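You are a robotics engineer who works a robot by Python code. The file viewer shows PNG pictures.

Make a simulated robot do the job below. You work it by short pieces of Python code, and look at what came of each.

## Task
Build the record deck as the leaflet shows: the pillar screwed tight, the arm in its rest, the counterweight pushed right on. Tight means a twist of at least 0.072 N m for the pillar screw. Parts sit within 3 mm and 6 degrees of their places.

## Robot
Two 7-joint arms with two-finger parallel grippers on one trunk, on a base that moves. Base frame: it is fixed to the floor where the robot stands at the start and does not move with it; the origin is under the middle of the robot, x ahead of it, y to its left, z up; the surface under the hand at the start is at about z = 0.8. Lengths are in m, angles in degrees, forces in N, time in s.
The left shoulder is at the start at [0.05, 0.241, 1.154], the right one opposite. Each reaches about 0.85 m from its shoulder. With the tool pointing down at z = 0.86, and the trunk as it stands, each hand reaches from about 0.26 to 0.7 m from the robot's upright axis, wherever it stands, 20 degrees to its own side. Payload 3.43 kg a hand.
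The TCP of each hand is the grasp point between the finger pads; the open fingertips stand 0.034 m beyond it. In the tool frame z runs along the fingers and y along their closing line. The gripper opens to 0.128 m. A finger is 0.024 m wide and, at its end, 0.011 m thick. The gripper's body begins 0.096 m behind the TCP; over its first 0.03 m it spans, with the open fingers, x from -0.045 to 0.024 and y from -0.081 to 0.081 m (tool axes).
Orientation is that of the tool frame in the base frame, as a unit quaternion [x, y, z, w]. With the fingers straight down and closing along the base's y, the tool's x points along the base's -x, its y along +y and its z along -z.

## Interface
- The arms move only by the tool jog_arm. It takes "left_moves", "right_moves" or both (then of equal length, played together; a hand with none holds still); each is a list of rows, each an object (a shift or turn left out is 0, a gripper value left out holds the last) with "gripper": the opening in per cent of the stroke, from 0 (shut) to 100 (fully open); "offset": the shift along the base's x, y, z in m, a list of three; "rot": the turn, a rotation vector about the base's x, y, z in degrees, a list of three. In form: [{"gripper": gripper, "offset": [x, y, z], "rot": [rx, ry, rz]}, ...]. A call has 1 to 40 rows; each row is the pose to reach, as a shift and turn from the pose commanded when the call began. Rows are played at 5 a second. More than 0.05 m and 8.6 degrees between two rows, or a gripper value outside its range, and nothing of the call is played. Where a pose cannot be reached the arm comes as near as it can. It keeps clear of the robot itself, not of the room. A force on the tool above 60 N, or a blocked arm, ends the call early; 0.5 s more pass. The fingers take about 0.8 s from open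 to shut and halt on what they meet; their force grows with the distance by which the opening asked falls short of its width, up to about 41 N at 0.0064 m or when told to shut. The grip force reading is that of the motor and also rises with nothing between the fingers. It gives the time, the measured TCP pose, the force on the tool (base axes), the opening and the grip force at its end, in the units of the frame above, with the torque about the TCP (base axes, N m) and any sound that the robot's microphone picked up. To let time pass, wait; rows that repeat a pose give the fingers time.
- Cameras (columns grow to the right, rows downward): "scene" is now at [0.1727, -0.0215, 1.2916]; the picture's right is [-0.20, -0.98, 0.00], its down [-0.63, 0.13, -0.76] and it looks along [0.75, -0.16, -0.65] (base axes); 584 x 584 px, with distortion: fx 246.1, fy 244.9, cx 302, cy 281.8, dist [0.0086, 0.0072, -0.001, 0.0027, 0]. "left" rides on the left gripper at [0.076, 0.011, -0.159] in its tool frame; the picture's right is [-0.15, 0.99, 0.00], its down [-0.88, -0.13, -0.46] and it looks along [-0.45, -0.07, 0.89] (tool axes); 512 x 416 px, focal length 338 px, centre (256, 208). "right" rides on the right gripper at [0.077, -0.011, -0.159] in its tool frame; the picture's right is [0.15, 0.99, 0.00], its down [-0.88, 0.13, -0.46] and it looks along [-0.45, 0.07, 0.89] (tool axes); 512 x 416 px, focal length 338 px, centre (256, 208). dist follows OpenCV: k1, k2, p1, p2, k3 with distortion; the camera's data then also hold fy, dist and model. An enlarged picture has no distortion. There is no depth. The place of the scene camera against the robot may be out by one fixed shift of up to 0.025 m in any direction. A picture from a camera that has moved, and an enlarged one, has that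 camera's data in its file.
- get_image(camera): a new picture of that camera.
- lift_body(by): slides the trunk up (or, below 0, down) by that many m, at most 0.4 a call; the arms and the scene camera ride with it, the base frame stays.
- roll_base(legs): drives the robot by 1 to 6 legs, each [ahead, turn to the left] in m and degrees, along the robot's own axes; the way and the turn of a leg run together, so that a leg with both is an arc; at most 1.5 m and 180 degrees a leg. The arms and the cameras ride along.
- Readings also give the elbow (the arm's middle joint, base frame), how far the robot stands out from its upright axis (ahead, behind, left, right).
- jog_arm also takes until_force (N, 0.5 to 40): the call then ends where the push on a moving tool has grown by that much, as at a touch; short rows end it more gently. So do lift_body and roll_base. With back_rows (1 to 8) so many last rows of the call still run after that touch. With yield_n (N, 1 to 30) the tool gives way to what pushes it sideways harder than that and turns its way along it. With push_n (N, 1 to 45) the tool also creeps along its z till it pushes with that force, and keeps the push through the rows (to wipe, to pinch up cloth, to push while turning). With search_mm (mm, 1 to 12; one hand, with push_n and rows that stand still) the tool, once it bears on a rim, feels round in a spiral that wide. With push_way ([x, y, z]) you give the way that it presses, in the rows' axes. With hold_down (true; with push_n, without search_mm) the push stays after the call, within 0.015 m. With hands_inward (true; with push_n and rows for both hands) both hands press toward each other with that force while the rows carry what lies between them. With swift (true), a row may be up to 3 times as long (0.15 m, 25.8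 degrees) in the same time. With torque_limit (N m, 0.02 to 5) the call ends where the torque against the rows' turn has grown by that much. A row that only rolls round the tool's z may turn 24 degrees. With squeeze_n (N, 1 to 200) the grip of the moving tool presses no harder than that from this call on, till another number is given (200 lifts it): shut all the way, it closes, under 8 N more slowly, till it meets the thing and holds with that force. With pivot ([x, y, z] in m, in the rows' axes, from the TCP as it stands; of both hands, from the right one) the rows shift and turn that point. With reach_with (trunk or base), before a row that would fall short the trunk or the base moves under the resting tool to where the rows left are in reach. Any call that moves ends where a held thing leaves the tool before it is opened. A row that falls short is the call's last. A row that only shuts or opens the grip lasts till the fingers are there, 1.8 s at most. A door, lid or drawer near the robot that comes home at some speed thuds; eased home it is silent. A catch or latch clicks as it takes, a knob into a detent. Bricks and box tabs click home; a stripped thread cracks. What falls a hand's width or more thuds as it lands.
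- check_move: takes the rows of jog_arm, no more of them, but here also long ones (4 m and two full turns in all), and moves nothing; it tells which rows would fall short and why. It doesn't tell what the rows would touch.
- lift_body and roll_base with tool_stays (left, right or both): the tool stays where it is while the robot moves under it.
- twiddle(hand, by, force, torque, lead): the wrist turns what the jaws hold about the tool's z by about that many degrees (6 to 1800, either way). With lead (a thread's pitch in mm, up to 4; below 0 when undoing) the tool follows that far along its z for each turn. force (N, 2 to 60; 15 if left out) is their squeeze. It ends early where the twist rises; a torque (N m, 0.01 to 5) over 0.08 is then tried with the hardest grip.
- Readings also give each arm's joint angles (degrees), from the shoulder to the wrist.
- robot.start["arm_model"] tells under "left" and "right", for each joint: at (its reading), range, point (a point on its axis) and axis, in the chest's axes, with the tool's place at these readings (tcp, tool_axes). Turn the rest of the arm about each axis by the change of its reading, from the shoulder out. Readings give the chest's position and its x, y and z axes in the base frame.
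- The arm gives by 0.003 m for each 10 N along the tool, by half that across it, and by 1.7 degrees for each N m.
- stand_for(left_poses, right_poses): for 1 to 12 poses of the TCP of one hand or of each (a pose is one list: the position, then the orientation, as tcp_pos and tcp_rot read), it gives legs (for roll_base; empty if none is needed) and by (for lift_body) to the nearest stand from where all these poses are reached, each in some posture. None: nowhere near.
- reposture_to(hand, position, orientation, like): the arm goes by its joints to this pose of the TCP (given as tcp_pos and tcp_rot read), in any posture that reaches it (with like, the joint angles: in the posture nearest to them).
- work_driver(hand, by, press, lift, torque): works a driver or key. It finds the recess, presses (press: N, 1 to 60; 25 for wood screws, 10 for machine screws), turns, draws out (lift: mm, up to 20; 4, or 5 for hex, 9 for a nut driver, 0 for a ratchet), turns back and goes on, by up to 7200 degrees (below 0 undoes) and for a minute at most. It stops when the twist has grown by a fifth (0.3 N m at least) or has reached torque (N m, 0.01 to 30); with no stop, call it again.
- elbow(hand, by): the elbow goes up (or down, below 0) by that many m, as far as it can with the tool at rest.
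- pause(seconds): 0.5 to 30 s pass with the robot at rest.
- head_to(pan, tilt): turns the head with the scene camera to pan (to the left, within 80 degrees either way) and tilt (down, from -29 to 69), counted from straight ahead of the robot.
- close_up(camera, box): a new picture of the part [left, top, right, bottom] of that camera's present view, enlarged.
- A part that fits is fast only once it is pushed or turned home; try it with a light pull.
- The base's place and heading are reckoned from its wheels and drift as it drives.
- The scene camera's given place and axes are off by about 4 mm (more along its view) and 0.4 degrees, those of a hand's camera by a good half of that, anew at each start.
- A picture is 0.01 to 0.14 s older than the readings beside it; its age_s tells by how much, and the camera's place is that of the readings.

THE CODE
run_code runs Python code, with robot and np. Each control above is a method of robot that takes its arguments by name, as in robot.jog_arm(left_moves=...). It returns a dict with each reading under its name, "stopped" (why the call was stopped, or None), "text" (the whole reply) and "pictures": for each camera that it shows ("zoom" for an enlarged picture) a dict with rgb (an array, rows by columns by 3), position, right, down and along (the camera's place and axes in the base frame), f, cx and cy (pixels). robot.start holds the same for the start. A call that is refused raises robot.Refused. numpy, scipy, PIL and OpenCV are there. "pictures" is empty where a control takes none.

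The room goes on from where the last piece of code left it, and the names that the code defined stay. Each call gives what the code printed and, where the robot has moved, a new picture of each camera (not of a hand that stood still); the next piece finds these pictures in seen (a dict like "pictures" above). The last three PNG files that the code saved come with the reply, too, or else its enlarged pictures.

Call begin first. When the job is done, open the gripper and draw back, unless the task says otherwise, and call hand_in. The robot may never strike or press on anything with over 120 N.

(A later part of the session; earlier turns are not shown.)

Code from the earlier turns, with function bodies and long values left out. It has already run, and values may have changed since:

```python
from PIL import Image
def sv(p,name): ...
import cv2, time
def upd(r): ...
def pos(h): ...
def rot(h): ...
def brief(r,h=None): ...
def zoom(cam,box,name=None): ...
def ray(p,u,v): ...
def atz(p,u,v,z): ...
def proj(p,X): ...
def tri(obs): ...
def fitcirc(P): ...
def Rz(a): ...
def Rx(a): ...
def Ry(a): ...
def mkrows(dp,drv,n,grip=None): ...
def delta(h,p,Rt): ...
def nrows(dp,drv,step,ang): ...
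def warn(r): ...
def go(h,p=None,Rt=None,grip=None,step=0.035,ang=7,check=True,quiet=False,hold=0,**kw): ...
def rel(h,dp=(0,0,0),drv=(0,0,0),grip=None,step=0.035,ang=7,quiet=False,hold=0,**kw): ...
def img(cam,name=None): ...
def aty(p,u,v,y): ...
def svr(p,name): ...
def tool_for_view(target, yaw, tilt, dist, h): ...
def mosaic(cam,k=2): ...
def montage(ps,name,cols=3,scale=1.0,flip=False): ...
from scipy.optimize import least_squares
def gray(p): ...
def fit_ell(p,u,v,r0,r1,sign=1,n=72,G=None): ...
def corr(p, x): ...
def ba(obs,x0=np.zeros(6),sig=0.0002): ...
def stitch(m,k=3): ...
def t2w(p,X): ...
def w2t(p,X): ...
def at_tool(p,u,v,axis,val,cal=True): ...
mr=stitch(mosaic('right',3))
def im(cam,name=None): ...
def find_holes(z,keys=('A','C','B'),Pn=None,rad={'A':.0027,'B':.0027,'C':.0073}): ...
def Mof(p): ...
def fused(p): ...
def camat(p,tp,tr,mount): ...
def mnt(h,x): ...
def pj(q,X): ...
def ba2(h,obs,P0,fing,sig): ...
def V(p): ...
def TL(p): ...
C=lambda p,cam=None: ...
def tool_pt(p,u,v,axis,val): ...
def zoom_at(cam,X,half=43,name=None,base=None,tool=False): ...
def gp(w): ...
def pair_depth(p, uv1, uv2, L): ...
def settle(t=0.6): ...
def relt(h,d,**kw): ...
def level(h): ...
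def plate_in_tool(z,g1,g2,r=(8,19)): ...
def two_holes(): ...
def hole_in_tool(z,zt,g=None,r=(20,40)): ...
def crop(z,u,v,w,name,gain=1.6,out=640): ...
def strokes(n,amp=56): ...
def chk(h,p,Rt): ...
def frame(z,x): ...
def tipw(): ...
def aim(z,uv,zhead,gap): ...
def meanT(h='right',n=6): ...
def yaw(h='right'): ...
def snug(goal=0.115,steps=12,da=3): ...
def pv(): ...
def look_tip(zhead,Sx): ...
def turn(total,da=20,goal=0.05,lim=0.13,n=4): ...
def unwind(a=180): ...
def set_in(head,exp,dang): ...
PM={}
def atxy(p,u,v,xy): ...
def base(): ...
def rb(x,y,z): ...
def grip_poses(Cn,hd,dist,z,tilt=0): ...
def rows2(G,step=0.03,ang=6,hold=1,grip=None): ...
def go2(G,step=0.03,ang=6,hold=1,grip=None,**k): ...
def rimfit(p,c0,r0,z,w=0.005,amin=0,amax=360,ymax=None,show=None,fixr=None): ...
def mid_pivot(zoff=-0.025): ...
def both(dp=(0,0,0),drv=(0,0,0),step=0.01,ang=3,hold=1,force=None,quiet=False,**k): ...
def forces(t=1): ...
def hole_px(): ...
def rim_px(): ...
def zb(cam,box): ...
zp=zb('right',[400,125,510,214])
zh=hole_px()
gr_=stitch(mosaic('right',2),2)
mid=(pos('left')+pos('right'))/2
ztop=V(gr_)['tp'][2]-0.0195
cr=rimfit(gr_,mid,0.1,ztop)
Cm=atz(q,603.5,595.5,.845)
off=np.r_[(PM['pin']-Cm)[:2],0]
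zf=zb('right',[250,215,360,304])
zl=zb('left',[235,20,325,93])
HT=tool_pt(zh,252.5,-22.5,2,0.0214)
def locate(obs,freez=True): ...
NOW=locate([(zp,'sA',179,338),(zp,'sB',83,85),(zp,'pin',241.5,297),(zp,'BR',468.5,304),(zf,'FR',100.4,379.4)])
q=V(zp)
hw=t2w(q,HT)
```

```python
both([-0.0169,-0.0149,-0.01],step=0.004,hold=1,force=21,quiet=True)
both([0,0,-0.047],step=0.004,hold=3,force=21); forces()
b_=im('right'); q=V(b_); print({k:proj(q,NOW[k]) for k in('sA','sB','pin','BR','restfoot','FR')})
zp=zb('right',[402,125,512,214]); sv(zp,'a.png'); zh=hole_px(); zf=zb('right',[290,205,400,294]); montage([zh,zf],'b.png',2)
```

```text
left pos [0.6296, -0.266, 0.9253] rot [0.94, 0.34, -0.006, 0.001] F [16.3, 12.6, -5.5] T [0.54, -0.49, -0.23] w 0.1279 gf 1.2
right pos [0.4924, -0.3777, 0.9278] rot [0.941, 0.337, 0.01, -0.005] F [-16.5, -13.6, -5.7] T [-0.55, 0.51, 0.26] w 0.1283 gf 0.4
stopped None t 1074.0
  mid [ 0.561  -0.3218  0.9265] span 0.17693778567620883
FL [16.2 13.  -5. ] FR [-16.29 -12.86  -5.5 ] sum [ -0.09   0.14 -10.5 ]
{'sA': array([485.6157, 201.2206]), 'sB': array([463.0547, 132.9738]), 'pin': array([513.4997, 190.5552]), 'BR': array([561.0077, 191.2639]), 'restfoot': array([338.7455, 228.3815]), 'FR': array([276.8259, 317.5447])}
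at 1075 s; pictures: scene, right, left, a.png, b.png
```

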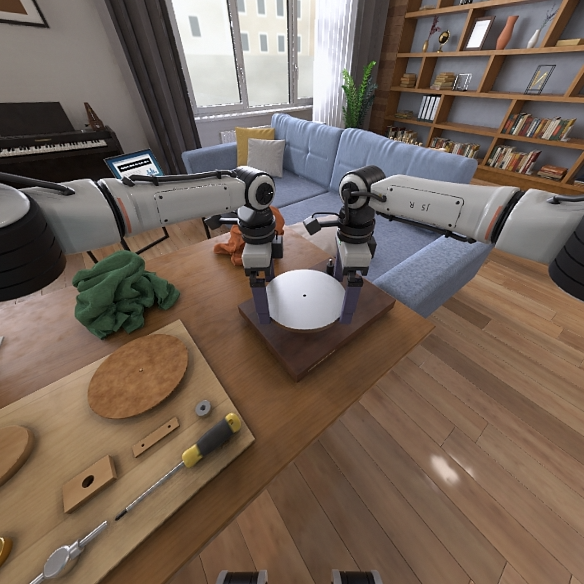

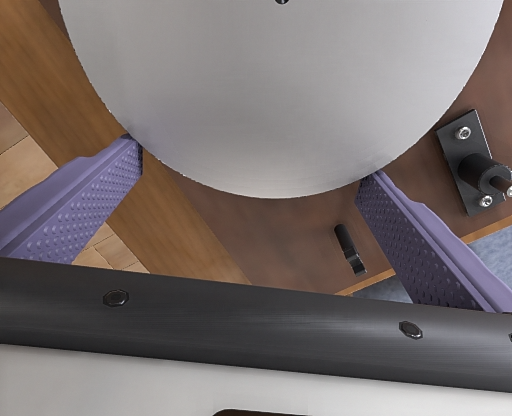

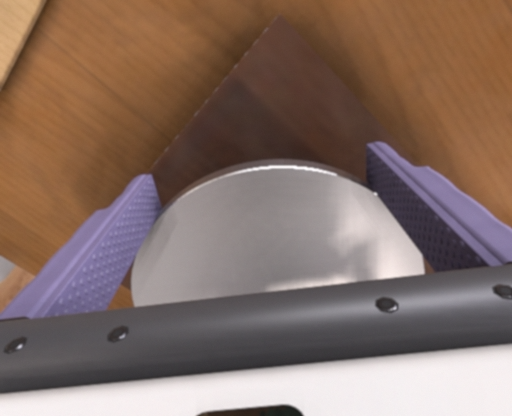

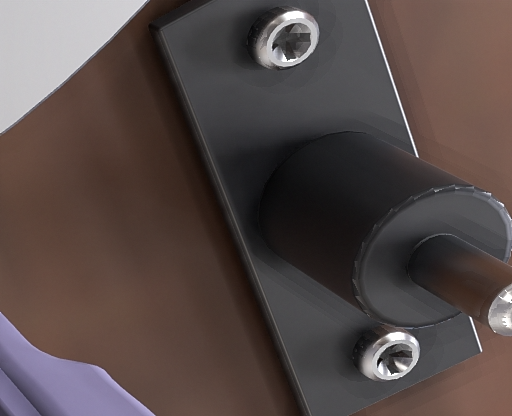

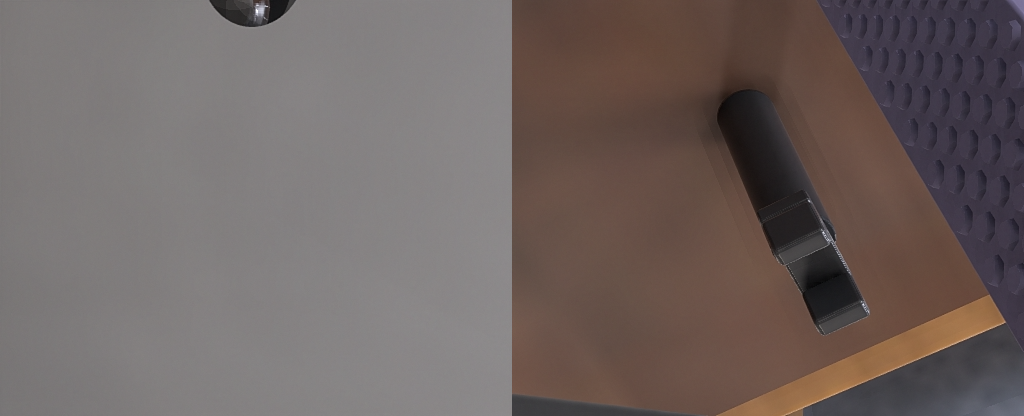

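```python
N2=locate([(zp,'sA',393,358),(zp,'sB',289,41),(zf,'restfoot',747-512,114)])
q=V(zp); hw=t2w(q,HT); print('spindle',N2['spin'],'hole',hw,'diff',N2['spin']-hw, 'old diff',NOW['spin']-hw)
print('spindle px in zh',proj(V(zh),N2['spin']),'if aligned',proj(V(zh),[hw[0],hw[1],.883]))
def showhole(zh,name='a.png'):
    a=cv2.resize(np.asarray(zh['rgb'])[0:50,190:320].astype(np.uint8),(1040,400),interpolation=cv2.INTER_CUBIC); a=np.clip(255*(a/255.)**0.6,0,255).astype(np.uint8)
    if name: Image.fromarray(a).save(name)
    return a
showhole(zh);
```

```text
shift [-7.0303 -3.1478 -0.1361] yaw -0.57 res [ 0.23 -0.09 -0.11  0.21 -0.15 -0.14 -0.04]
spindle [ 0.5602 -0.3226  0.8823] hole [ 0.5604 -0.3216  0.9076] diff [-0.0003 -0.0011 -0.0254] old diff [-0.      0.0006 -0.0246]
spindle px in zh [235.895   27.2524] if aligned [230.8306  13.1354]
at 1075 s; pictures: a.png
```

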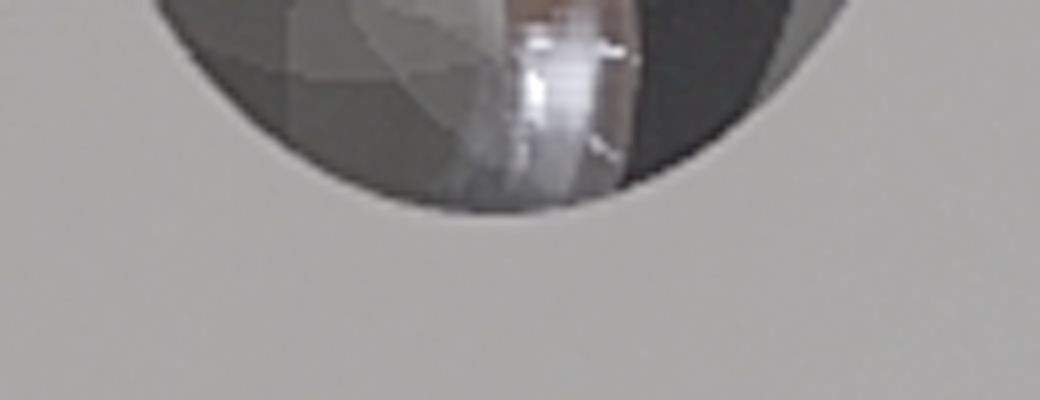

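```python
both([0,0,-0.010],step=0.002,hold=2,force=21); forces(0.5)
zh=hole_px(); a1=showhole(zh,None); q=V(zh); hw=t2w(q,HT); print(hw,'if aligned',(proj(q,[hw[0],hw[1],.883])-[190,0])*8)
r=both([0,0,-0.008],step=0.001,hold=1,force=21,until_force=3); forces(0.5)
zh=hole_px(); a2=showhole(zh,None); montage([a1,a2],'a.png',1)
```

```text
left pos [0.6305, -0.2656, 0.9162] rot [0.941, 0.339, -0.006, 0.002] F [16.3, 13.2, -4.9] T [0.55, -0.52, -0.23] w 0.1279 gf 0.8
right pos [0.4921, -0.3768, 0.9165] rot [0.942, 0.336, 0.01, -0.005] F [-15.3, -13.6, -6.7] T [-0.54, 0.54, 0.16] w 0.1283 gf 0.5
stopped None t 1076.6
  mid [ 0.5613 -0.3212  0.9163] span 0.17753898163502008
FL [15.91 13.13 -5.45] FR [-15.74 -13.31  -5.48] sum [  0.17  -0.18 -10.93]
[ 0.5605 -0.3205  0.8967] if aligned [398.6117 -14.8569]
left pos [0.6296, -0.2658, 0.9081] rot [0.94, 0.34, -0.005, 0.002] F [15.8, 13.6, -5.3] T [0.53, -0.48, -0.18] w 0.128 gf 1.1
right pos [0.492, -0.3777, 0.9085] rot [0.942, 0.337, 0.009, -0.006] F [-17.4, -12.6, -4.9] T [-0.52, 0.52, 0.29] w 0.1283 gf 0.2
stopped None t 1079.1
  mid [ 0.5608 -0.3217  0.9083] span 0.17735706921349376
FL [15.6  13.75 -5.35] FR [-17.72 -12.69  -5.41] sum [ -2.12   1.06 -10.76]
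at 1080 s; pictures: scene, right, left, a.png
```

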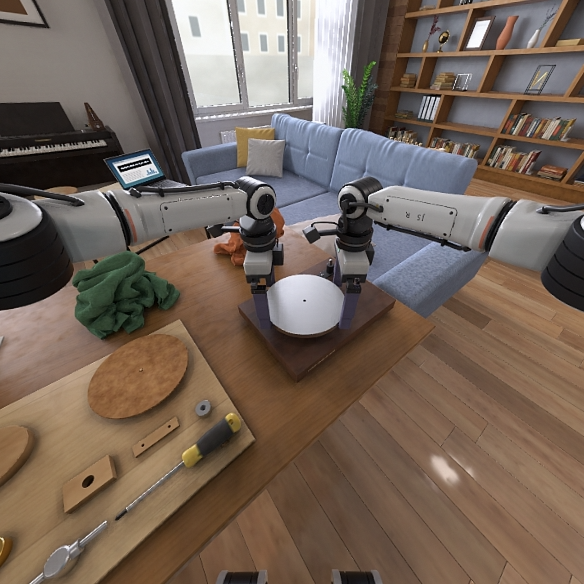

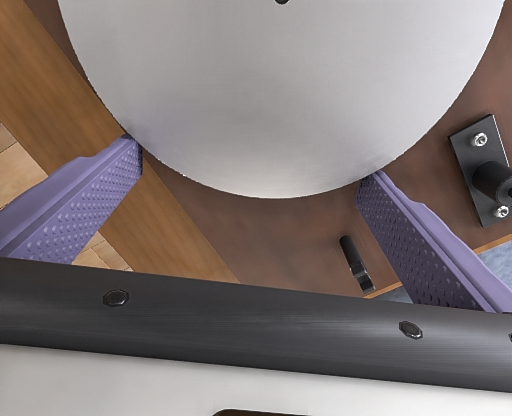

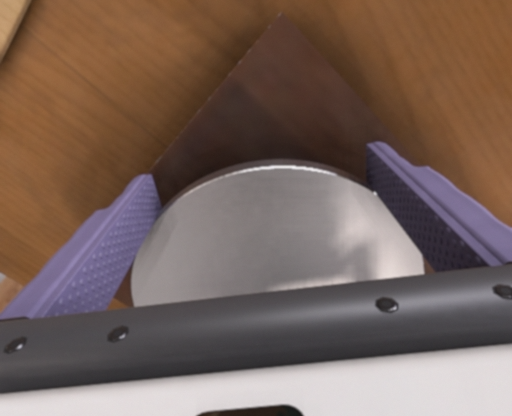

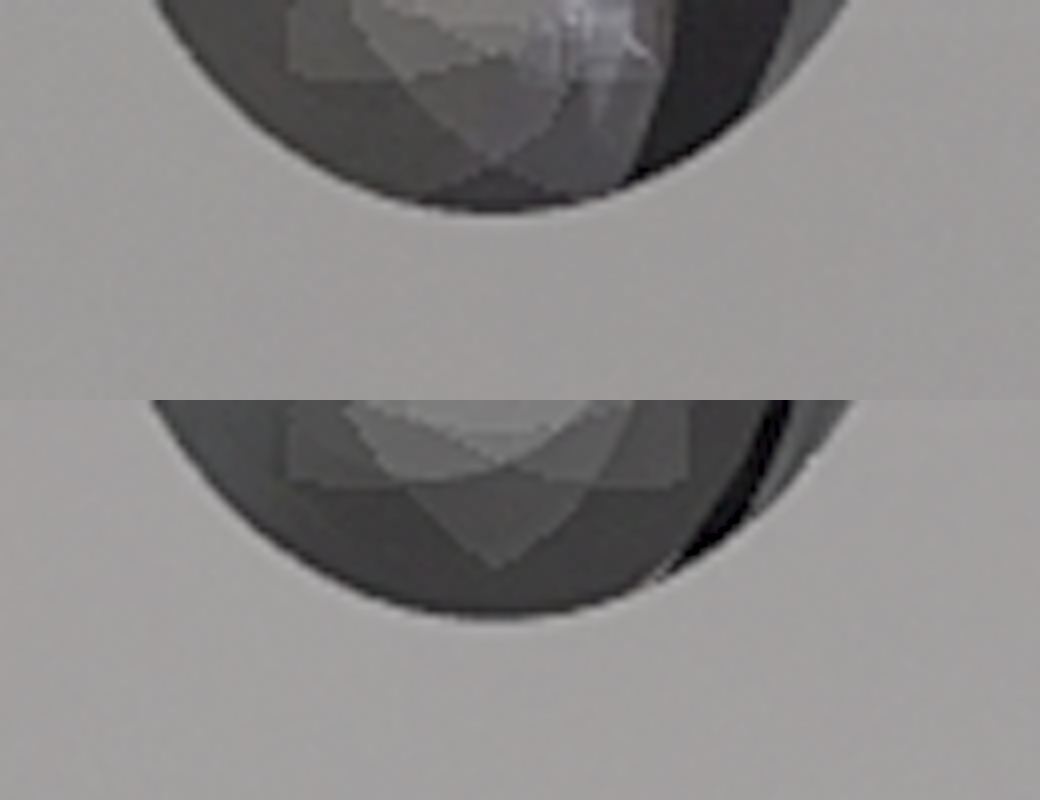

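```python
both([-0.0002,0.0001,-0.018],step=0.0015,hold=1,force=21,until_force=3.5); s=forces(0.5)
for i in range(8):
    if s[2]>-3: break
    both([0,0,-0.002],step=0.001,hold=1,force=21,quiet=True); s=forces(0.5); print('  z',pos('left')[2],pos('right')[2])
zoom_at('scene',NOW['spin']+[0,0,-0.02],60,'b.png');
```

```text
left pos [0.6295, -0.2643, 0.8905] rot [0.94, 0.34, -0.005, 0.002] F [16.6, 14.3, -4.7] T [0.51, -0.51, -0.2] w 0.128 gf 0.7
right pos [0.4933, -0.3775, 0.8915] rot [0.942, 0.337, 0.008, -0.005] F [-17.4, -12.6, -4.9] T [-0.56, 0.56, 0.23] w 0.1283 gf 0.2
stopped None t 1082.8
  mid [ 0.5614 -0.3209  0.891 ] span 0.17710358550859434
FL [16.2  13.73 -5.13] FR [-17.03 -13.69  -5.1 ] sum [ -0.83   0.04 -10.23]
FL [15.87 13.8  -5.55] FR [-16.65 -13.3   -5.55] sum [ -0.78   0.5  -11.1 ]
  z 0.8875 0.8891
FL [15.71 13.92 -5.18] FR [-16.93 -13.61  -5.47] sum [ -1.22   0.31 -10.65]
  z 0.8861 0.8872
FL [16.3  14.47 -2.16] FR [-17.98 -13.22  -3.31] sum [-1.68  1.25 -5.47]
  z 0.8857 0.8858
FL [15.35 13.39 -0.72] FR [-18.36 -12.7    0.03] sum [-3.01  0.69 -0.69]
  z 0.8856 0.8856
at 1089 s; pictures: scene, right, left, b.png
```

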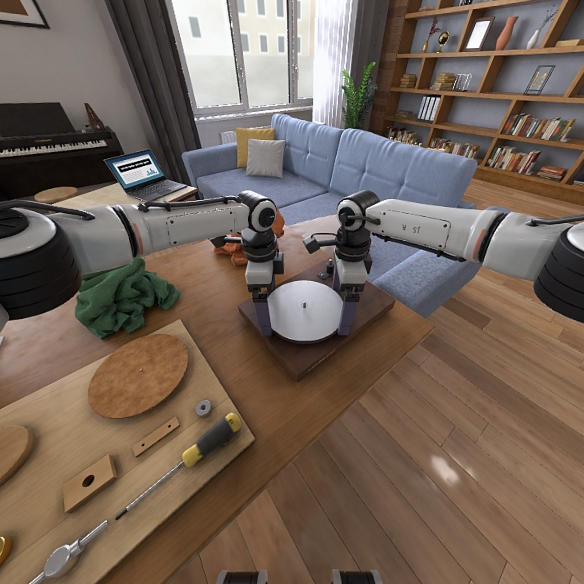

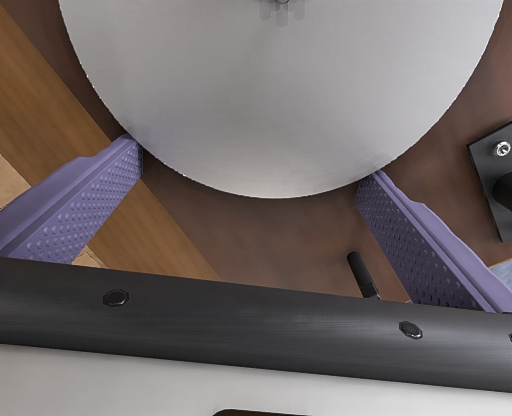

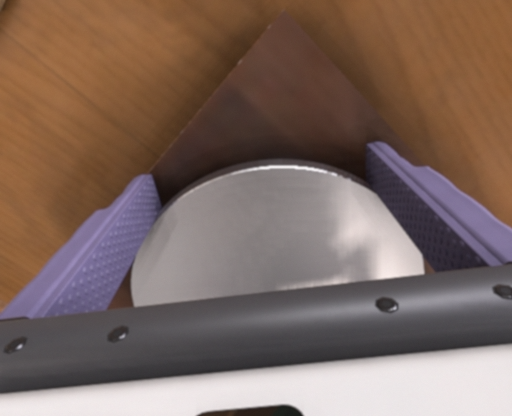

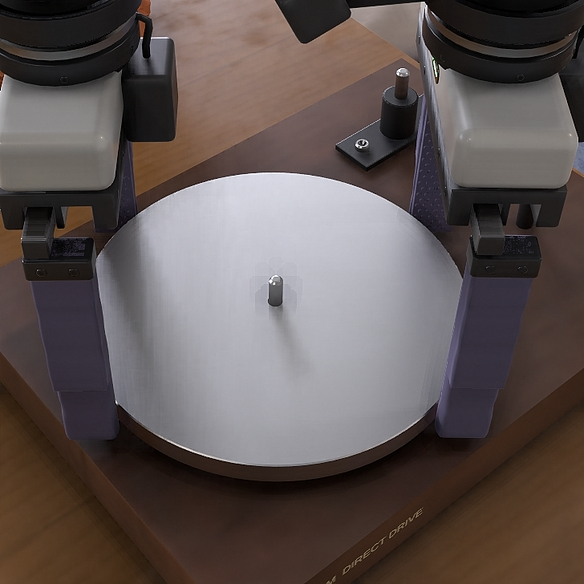

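```python
def part(d=0.012,up=0.0):
    c,h=base(); ly=Rz(h).apply([0,1,0])
    r=upd(robot.jog_arm(left_moves=mkrows(ly*d+[0,0,up],np.zeros(3),8),right_moves=mkrows(-ly*d+[0,0,up],np.zeros(3),8))); warn(r); brief(r)
both(hold=6,force=4,quiet=True); forces(0.5)
part(0.010); forces(0.5)
both([0,0,0.10],step=0.015,hold=1); settle()
zoom_at('scene',NOW['spin']+[0,0,-0.02],60,'b.png');
```

```text
FL [ 4.25  1.86 -2.12] FR [-2.79 -3.64 -1.88] sum [ 1.46 -1.78 -4.  ]
left pos [0.6352, -0.2581, 0.8868] rot [0.941, 0.338, -0.024, 0.012] F [-0.6, 0.3, 0.5] T [0.02, 0.03, 0.0] w 0.1278 gf 0.1
right pos [0.4853, -0.3815, 0.8872] rot [0.941, 0.336, 0.03, -0.011] F [0.0, -0.2, -0.1] T [-0.04, 0.02, -0.03] w 0.1282 gf 0.0
stopped None t 1092.9
FL [0.07 0.05 0.1 ] FR [-0.04 -0.15  0.18] sum [ 0.03 -0.1   0.28]
left pos [0.6343, -0.257, 0.9851] rot [0.941, 0.338, -0.024, 0.012] F [-0.4, -0.1, 0.1] T [0.0, -0.01, 0.0] w 0.1278 gf 0.0
right pos [0.4827, -0.3839, 0.9877] rot [0.941, 0.336, 0.029, -0.012] F [-0.1, 0.2, -0.5] T [0.04, -0.01, 0.01] w 0.1282 gf 0.1
stopped None t 1095.3
  mid [ 0.5585 -0.3205  0.9864] span 0.19771932126122624
at 1096 s; pictures: scene, right, left, b.png
```

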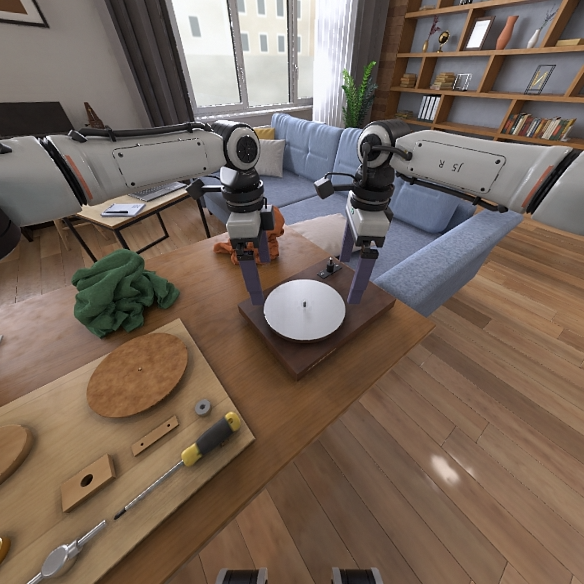

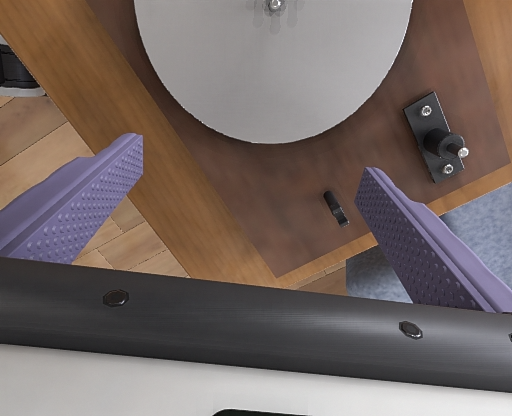

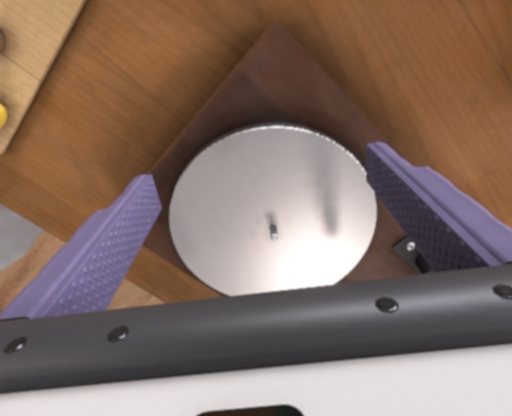

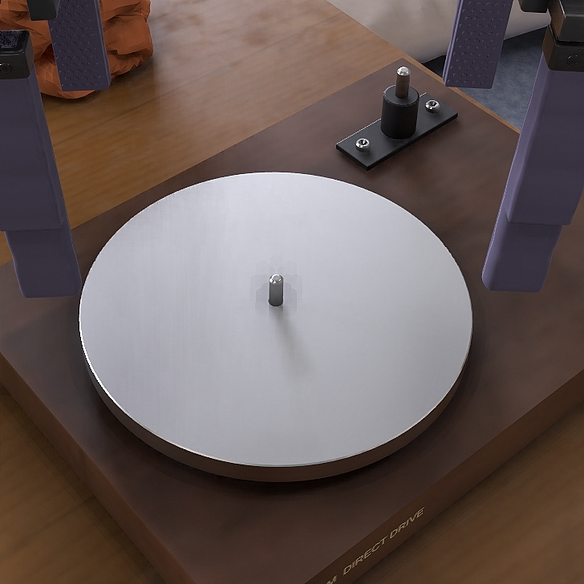

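```python
gr_=stitch(mosaic('right',2),2)
for z in(.864,.866,.868): print(rimfit(gr_,NOW['spin'],0.1,z,w=0.004))
r=upd(robot.roll_base(legs=[[0,37.3]])); warn(r); settle(); print(base())
```

```text
(array([ 0.5608, -0.3206,  0.864 ]), np.float64(0.10054010650378072), 92, 92)
(array([ 0.5606, -0.3207,  0.866 ]), np.float64(0.0998267287506644), 91, 91)
(array([ 0.5603, -0.3208,  0.868 ]), np.float64(0.09912318870965027), 91, 91)
(array([0.2001, 0.143 ]), np.float64(-12.304453419297506))
at 1099 s; pictures: scene, right, left, 1491_zoom.png, 1492_zoom.png, 1493_zoom.png
```

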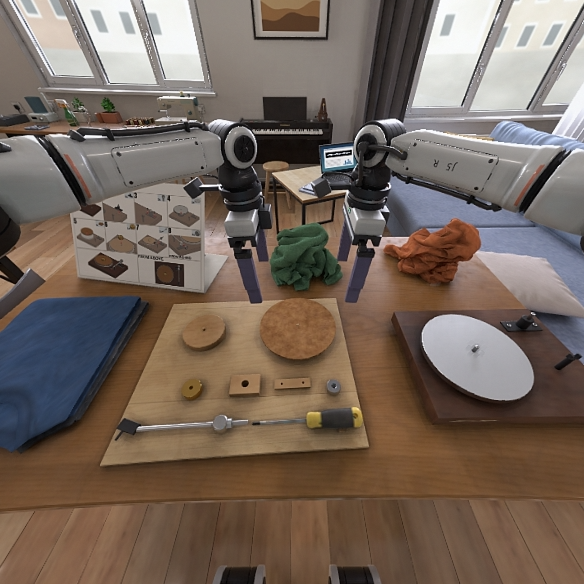

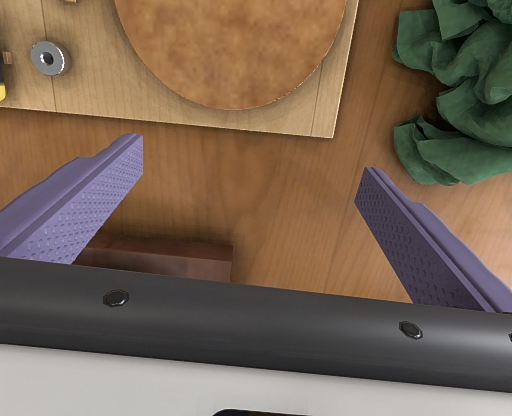

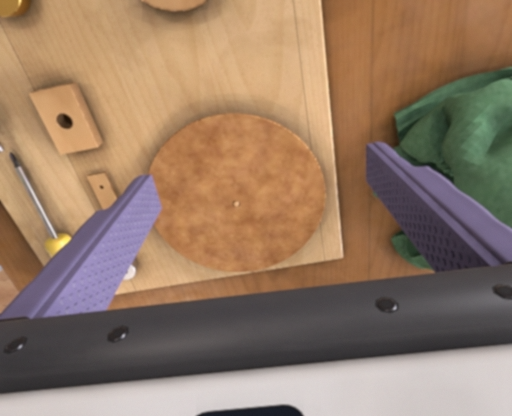

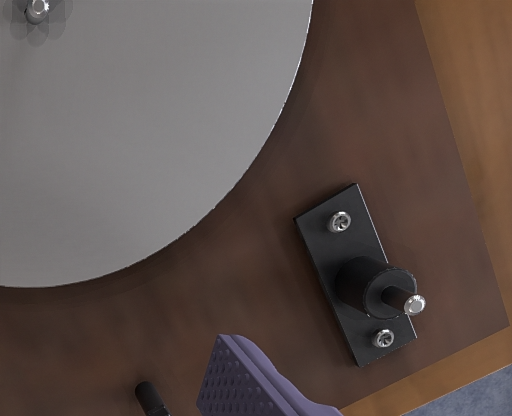

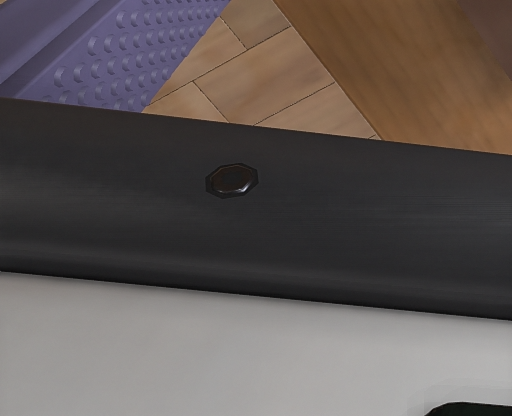

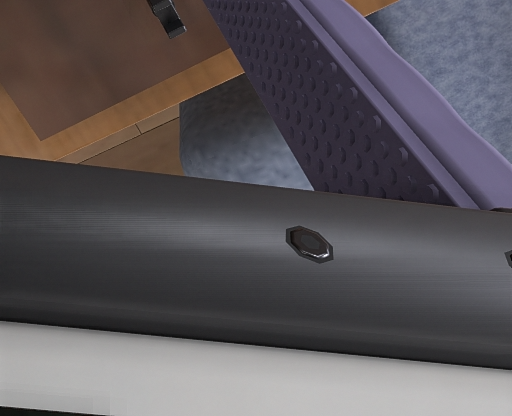

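```python
gl_=stitch(mosaic('left',2),2); gr_=stitch(mosaic('right',2),2)
MC=atz(V(gl_),472,408,.832); print(MC)
cr=rimfit(gr_,MC,0.0935,.831,w=0.004); cl=rimfit(gl_,MC,0.0935,.831,w=0.004); print(cr,cl)
MC=(cr[0]+cl[0])/2; c,HD=base(); RM=0.0935; DM=np.sqrt(RM**2-0.064**2)+0.012; print(DM)
go2(grip_poses(MC,HD,DM+0.010,0.93,1.5),step=0.02); settle()
go2(grip_poses(MC,HD,DM+0.008,0.85,1.5),step=0.015,hold=2); settle()
gl_=stitch(mosaic('left',2),2); gr_=stitch(mosaic('right',2),2); montage([gl_,gr_],'a.png',2,0.75)
cr=rimfit(gr_,MC,0.0935,.831,w=0.004); cl=rimfit(gl_,MC,0.0935,.831,w=0.004,ymax=560); print(cr,cl)
print('in tool',w2t(V(gr_),cr[0]),w2t(V(gl_),cl[0]))
```

```text
[0.7392 0.0225 0.832 ]
(array([0.7389, 0.0215, 0.831 ]), np.float64(0.09335878658108299), 75, 83) (array([0.7394, 0.0226, 0.831 ]), np.float64(0.09363104829520714), 104, 180)
0.08016340660501058
left pos [0.758, 0.1112, 0.9642] rot [0.778, 0.628, -0.011, 0.009] F [0.3, -0.5, 0.5] T [0.03, -0.03, 0.0] w 0.1278 gf 0.1
right pos [0.7217, -0.0689, 0.9631] rot [0.779, 0.627, 0.013, -0.01] F [-0.7, 1.5, -0.1] T [-0.01, -0.05, 0.0] w 0.1282 gf 0.0
stopped None t 1100.2
left pos [0.7584, 0.1102, 0.8844] rot [0.778, 0.628, -0.011, 0.009] F [-0.1, 0.2, -0.4] T [0.0, -0.02, -0.01] w 0.1278 gf 0.1
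right pos [0.7176, -0.063, 0.8843] rot [0.778, 0.628, 0.008, -0.007] F [0.1, 1.2, -0.7] T [-0.01, -0.01, 0.01] w 0.1282 gf 0.0
stopped None t 1102.5
(array([0.7384, 0.0219, 0.831 ]), np.float64(0.09284752227941408), 77, 91) (array([0.7396, 0.0247, 0.831 ]), np.float64(0.09284184110638427), 63, 96)
in tool [0.0862 0.0022 0.0547] [-0.0858 -0.0004  0.0566]
at 1103 s; pictures: scene, right, left, a.png
```

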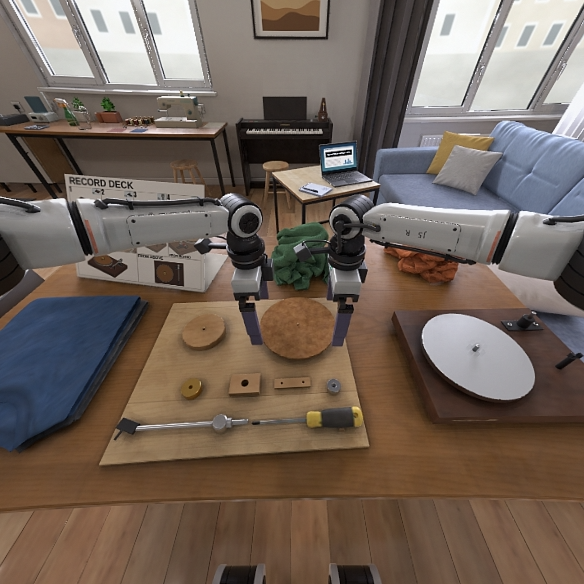

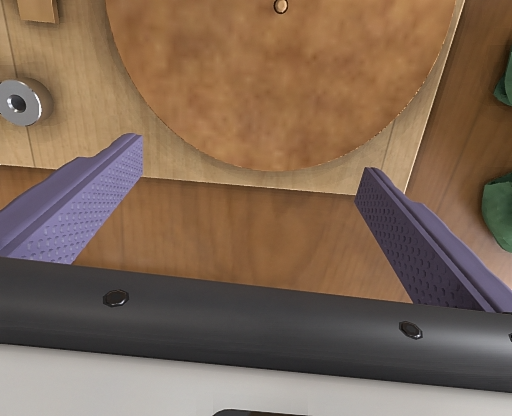

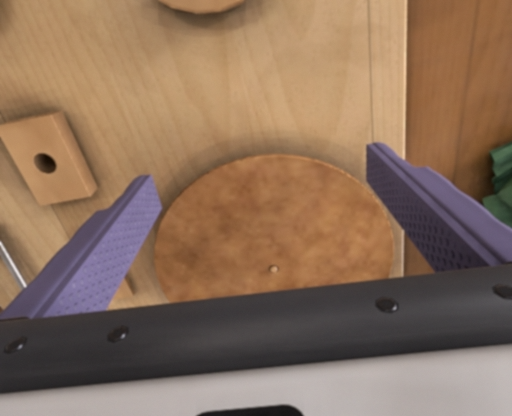

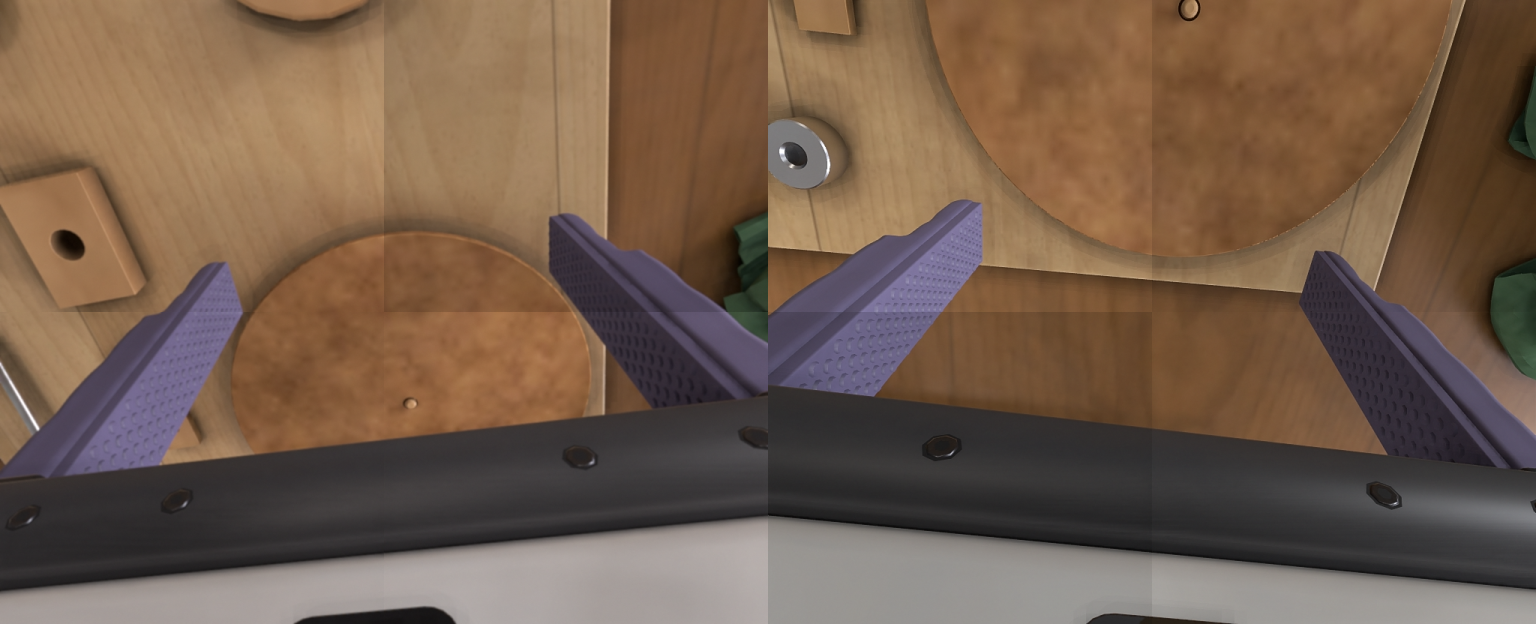

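```python
zr_=zb('right',[240,0,325,69]); zl_=zb('left',[232,228,317,297]); montage([zr_,zl_],'a.png',2)
X,e=tri([(V(gr_),562,11.5),(V(gl_),547.3,538.5)]); print(X,e)
for z in(.827,.829,.831): print(z,rimfit(gr_,MC,0.094,z,w=0.004)[:2],rimfit(gl_,MC,0.094,z,w=0.004,ymax=560)[:2])
```

```text
[0.7385 0.0223 0.8306] [0.03, 0.03]
0.827 (array([0.7387, 0.0222, 0.827 ]), np.float64(0.09460714092761864)) (array([0.7389, 0.0218, 0.827 ]), np.float64(0.09446949818783018))
0.829 (array([0.7385, 0.0219, 0.829 ]), np.float64(0.09360681362892702)) (array([0.7393, 0.0233, 0.829 ]), np.float64(0.09357653983418003))
0.831 (array([0.7385, 0.022 , 0.831 ]), np.float64(0.09292661580345182)) (array([0.7396, 0.0247, 0.831 ]), np.float64(0.09278894623630927))
at 1103 s; pictures: a.png
```

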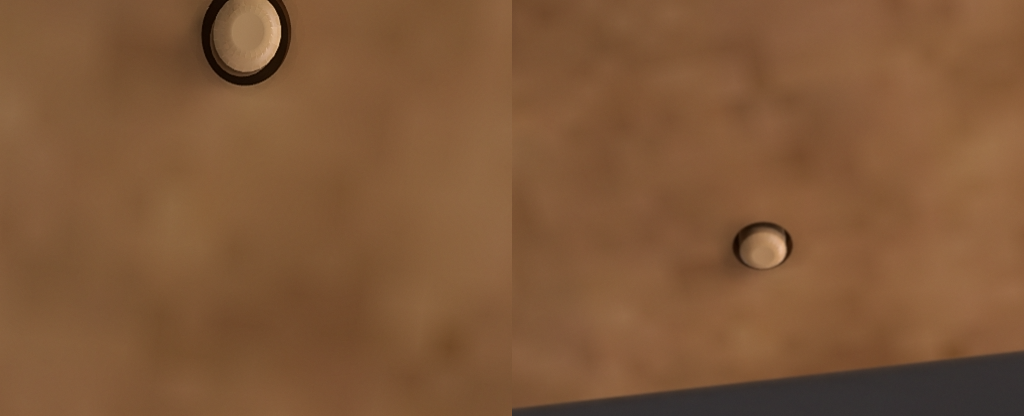

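```python
MC=np.array([0.7386,0.0222,0.829])
go2(grip_poses(MC,HD,DM+0.005,0.8225,1.5),step=0.006,hold=2,until_force=5); settle()
gl_=stitch(mosaic('left',2),2); gr_=stitch(mosaic('right',2),2)
cr=rimfit(gr_,MC,0.0936,.829,w=0.004,fixr=0.0936); cl=rimfit(gl_,MC,0.0936,.829,w=0.004,ymax=560,fixr=0.0936); print(cr,cl)
tr_,tl_=w2t(V(gr_),cr[0]),w2t(V(gl_),cl[0]); print('in tool',tr_,tl_,V(gr_)['tp'],V(gl_)['tp'])
zoom_at('scene',MC,55,'b.png');
```

```text
left pos [0.7564, 0.1064, 0.8566] rot [0.78, 0.626, -0.009, 0.007] F [-0.2, 0.7, 0.4] T [-0.05, -0.03, 0.01] w 0.1278 gf 0.2
right pos [0.7203, -0.062, 0.8555] rot [0.779, 0.627, 0.009, -0.007] F [0.8, -0.1, 0.2] T [0.01, 0.01, -0.03] w 0.1282 gf 0.0
stopped None t 1104.9
(array([0.7382, 0.0219, 0.829 ]), np.float64(0.0937952252613118), 79, 91) (array([0.7392, 0.022 , 0.829 ]), np.float64(0.09280334868130148), 51, 84)
in tool [0.0851 0.0002 0.0291] [-0.0845  0.0005  0.0309] [ 0.7197 -0.0618  0.8562] [0.7571 0.1054 0.8579]
at 1106 s; pictures: scene, right, left, b.png
```

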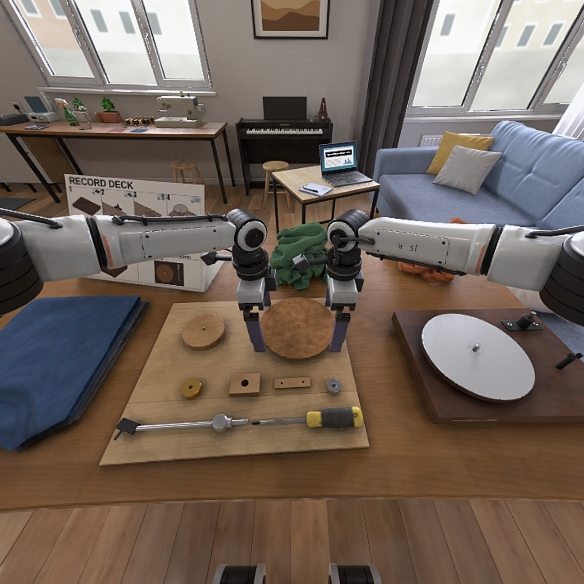

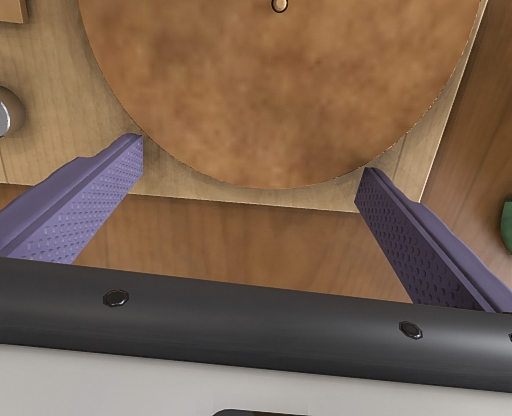

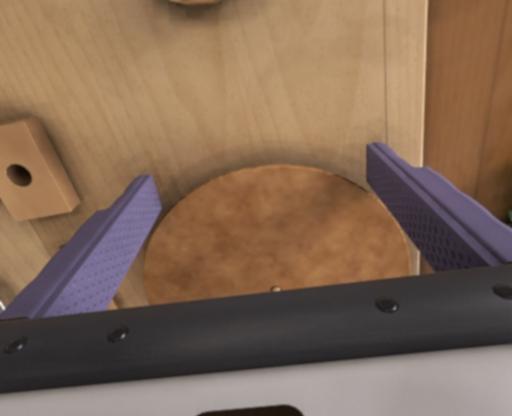

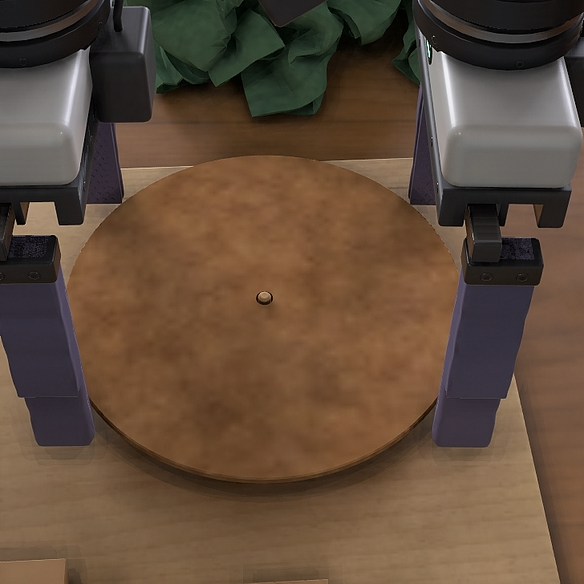

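```python
ly=Rz(HD).apply([0,1,0])
r=upd(robot.jog_arm(left_moves=mkrows(-ly*0.003+[0,0,-0.0015],np.zeros(3),2),right_moves=mkrows(ly*0.003+[0,0,-0.0003],np.zeros(3),2)))
both(hold=10,force=7); forces()
both([0,0,0.008],step=0.001,hold=2,force=7); forces()
zoom_at('scene',MC,55,'b.png'); zr_=zb('right',[240,0,325,69]); montage([zr_,rim_px()],'a.png',2)
```

```text
left pos [0.7576, 0.0994, 0.8559] rot [0.78, 0.626, -0.004, 0.004] F [1.1, 6.8, 1.5] T [0.14, -0.06, -0.12] w 0.128 gf 0.8
right pos [0.7225, -0.0565, 0.8583] rot [0.78, 0.626, 0.005, -0.006] F [-1.5, -6.9, 0.5] T [-0.16, 0.05, 0.08] w 0.1282 gf 0.1
stopped None t 1108.6
  mid [0.7401 0.0215 0.8571] span 0.1598204617688236
FL [0.84 6.91 1.35] FR [-1.32 -6.74  0.53] sum [-0.48  0.17  1.88]
left pos [0.7572, 0.1, 0.8619] rot [0.78, 0.626, -0.004, 0.004] F [0.1, 6.9, 0.2] T [0.18, -0.08, -0.1] w 0.128 gf 1.3
right pos [0.7226, -0.0571, 0.8639] rot [0.78, 0.626, 0.005, -0.005] F [-1.2, -6.9, -0.1] T [-0.19, 0.03, 0.02] w 0.1282 gf 0.2
stopped None t 1111.8
  mid [0.7399 0.0215 0.8629] span 0.1608774999805753
FL [ 0.92  7.03 -0.19] FR [-0.79 -6.57  0.  ] sum [ 0.13  0.46 -0.19]
at 1113 s; pictures: scene, right, left, b.png, a.png
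```

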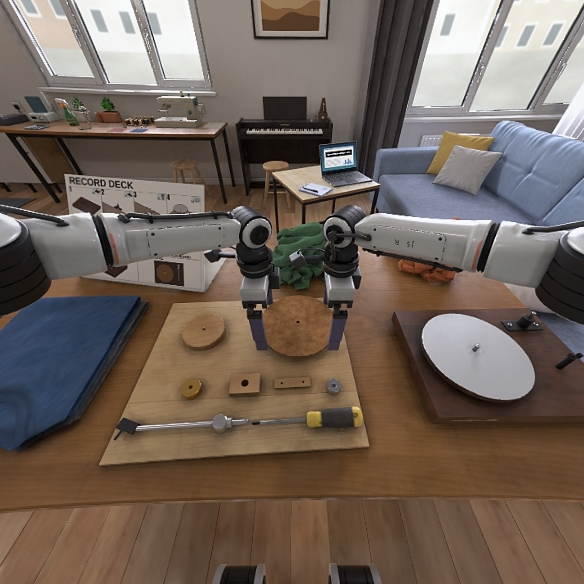

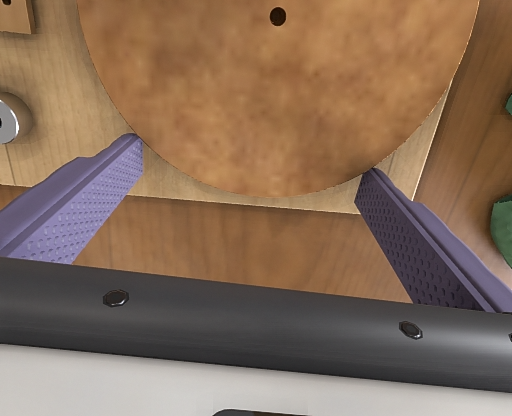

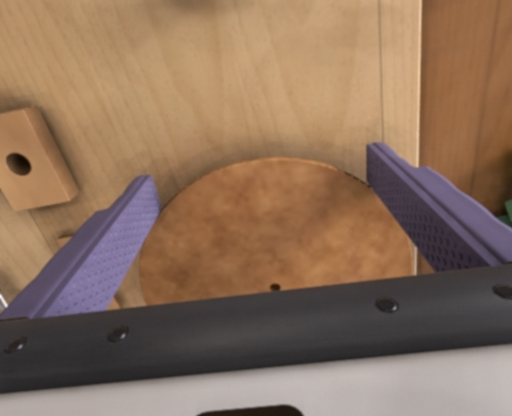

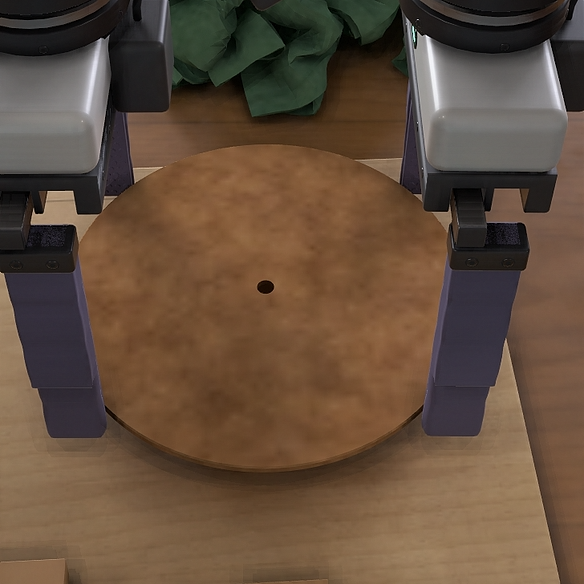

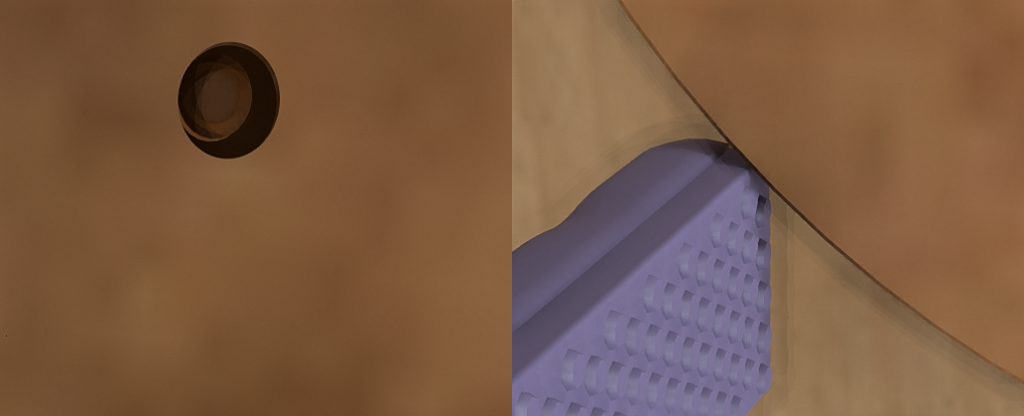

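```python
both([0,0,0.12],step=0.006,hold=2,force=9); forces()
a1=rim_px()
r=upd(robot.roll_base(legs=[[0,-38.6]])); warn(r); forces(); print(base(),(pos('left')+pos('right'))/2)
montage([a1,rim_px()],'a.png',2)
```

```text
left pos [0.757, 0.0993, 0.9816] rot [0.779, 0.627, -0.004, 0.002] F [1.9, 8.4, -0.2] T [0.24, -0.02, -0.1] w 0.128 gf 1.2
right pos [0.7214, -0.0564, 0.984] rot [0.779, 0.627, 0.005, -0.004] F [-1.7, -9.0, -0.2] T [-0.27, 0.03, 0.11] w 0.1282 gf 0.2
stopped None t 1117.4
  mid [0.7392 0.0215 0.9828] span 0.1597360635548529
FL [ 1.7   8.98 -0.11] FR [-1.75 -9.02  0.06] sum [-0.05 -0.04 -0.05]
FL [ 7.17  5.77 -0.2 ] FR [-7.12 -5.79  0.03] sum [ 0.05 -0.02 -0.17]
(array([0.1985, 0.1425]), np.float64(-51.23549545607406)) [ 0.5435 -0.2911  0.9825]
at 1124 s; pictures: scene, right, left, a.png
```

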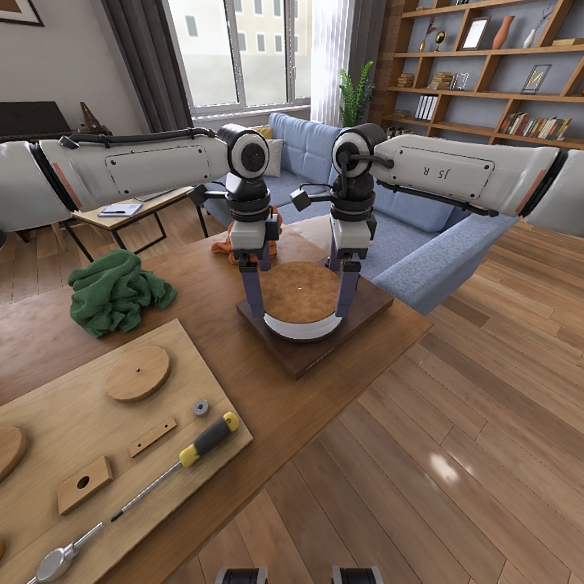

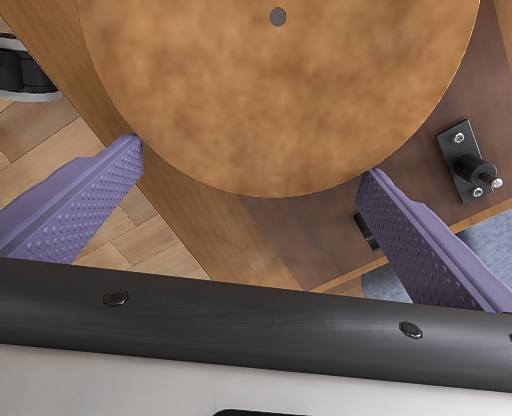

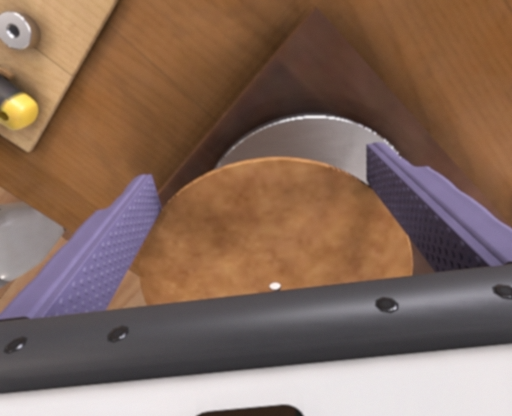

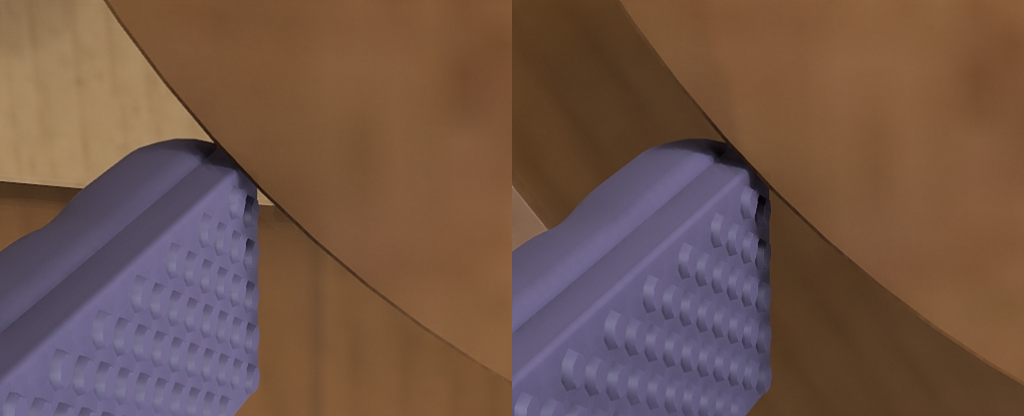

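```python
b_=im('right')
N3=locate([(b_,'sA',477.8,192.3),(b_,'sB',459.5,138),(b_,'pin',498.5,183.3),(b_,'FR',304,290)])
zh=hole_px(); f=fit_ell(zh,228,100,35,70,sign=0); print(f); HM=tool_pt(zh,f[0],f[1],2,0.0283); hw=t2w(V(b_),HM); print(HM,hw,N3['spin'])
d=N3['spin']-hw
both([d[0],d[1],-0.01],step=0.004,hold=1,force=9,quiet=True)
both([0,0,d[2]+0.003+0.015+0.01],step=0.004,hold=3,force=9); forces()
zh=hole_px(); q=V(zh); hw=t2w(q,HM); print(hw,'if aligned',proj(q,[hw[0],hw[1],.8825])); crop(zh,228,100,80,'a.png',1.5);
```

```text
shift [-5.0179 -3.2615 -1.9596] yaw -1.61 res [ 0.09  0.19  0.37 -0.22 -0.34 -0.18 -0.13  0.32 -0.59]
(228.5256805419922, 101.95757293701172, (102.21997833251953, 117.46942901611328), 72)
[0.0799 0.     0.0283] [ 0.5435 -0.2905  0.956 ] [ 0.5622 -0.3228  0.8804]
left pos [0.6239, -0.2734, 0.9242] rot [0.944, 0.329, -0.004, 0.001] F [6.1, 6.2, -0.1] T [0.15, -0.16, -0.17] w 0.128 gf 0.4
right pos [0.4996, -0.372, 0.926] rot [0.944, 0.33, 0.005, -0.003] F [-5.6, -6.7, -0.2] T [-0.15, 0.18, 0.03] w 0.1282 gf 0.7
stopped None t 1129.1
  mid [ 0.5617 -0.3227  0.9251] span 0.1586684908858719
FL [ 6.86  5.78 -0.05] FR [-6.87 -5.46 -0.13] sum [-0.01  0.32 -0.18]
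[ 0.5623 -0.3227  0.8989] if aligned [216.1096 112.9342]
at 1130 s; pictures: scene, right, left, a.png
```

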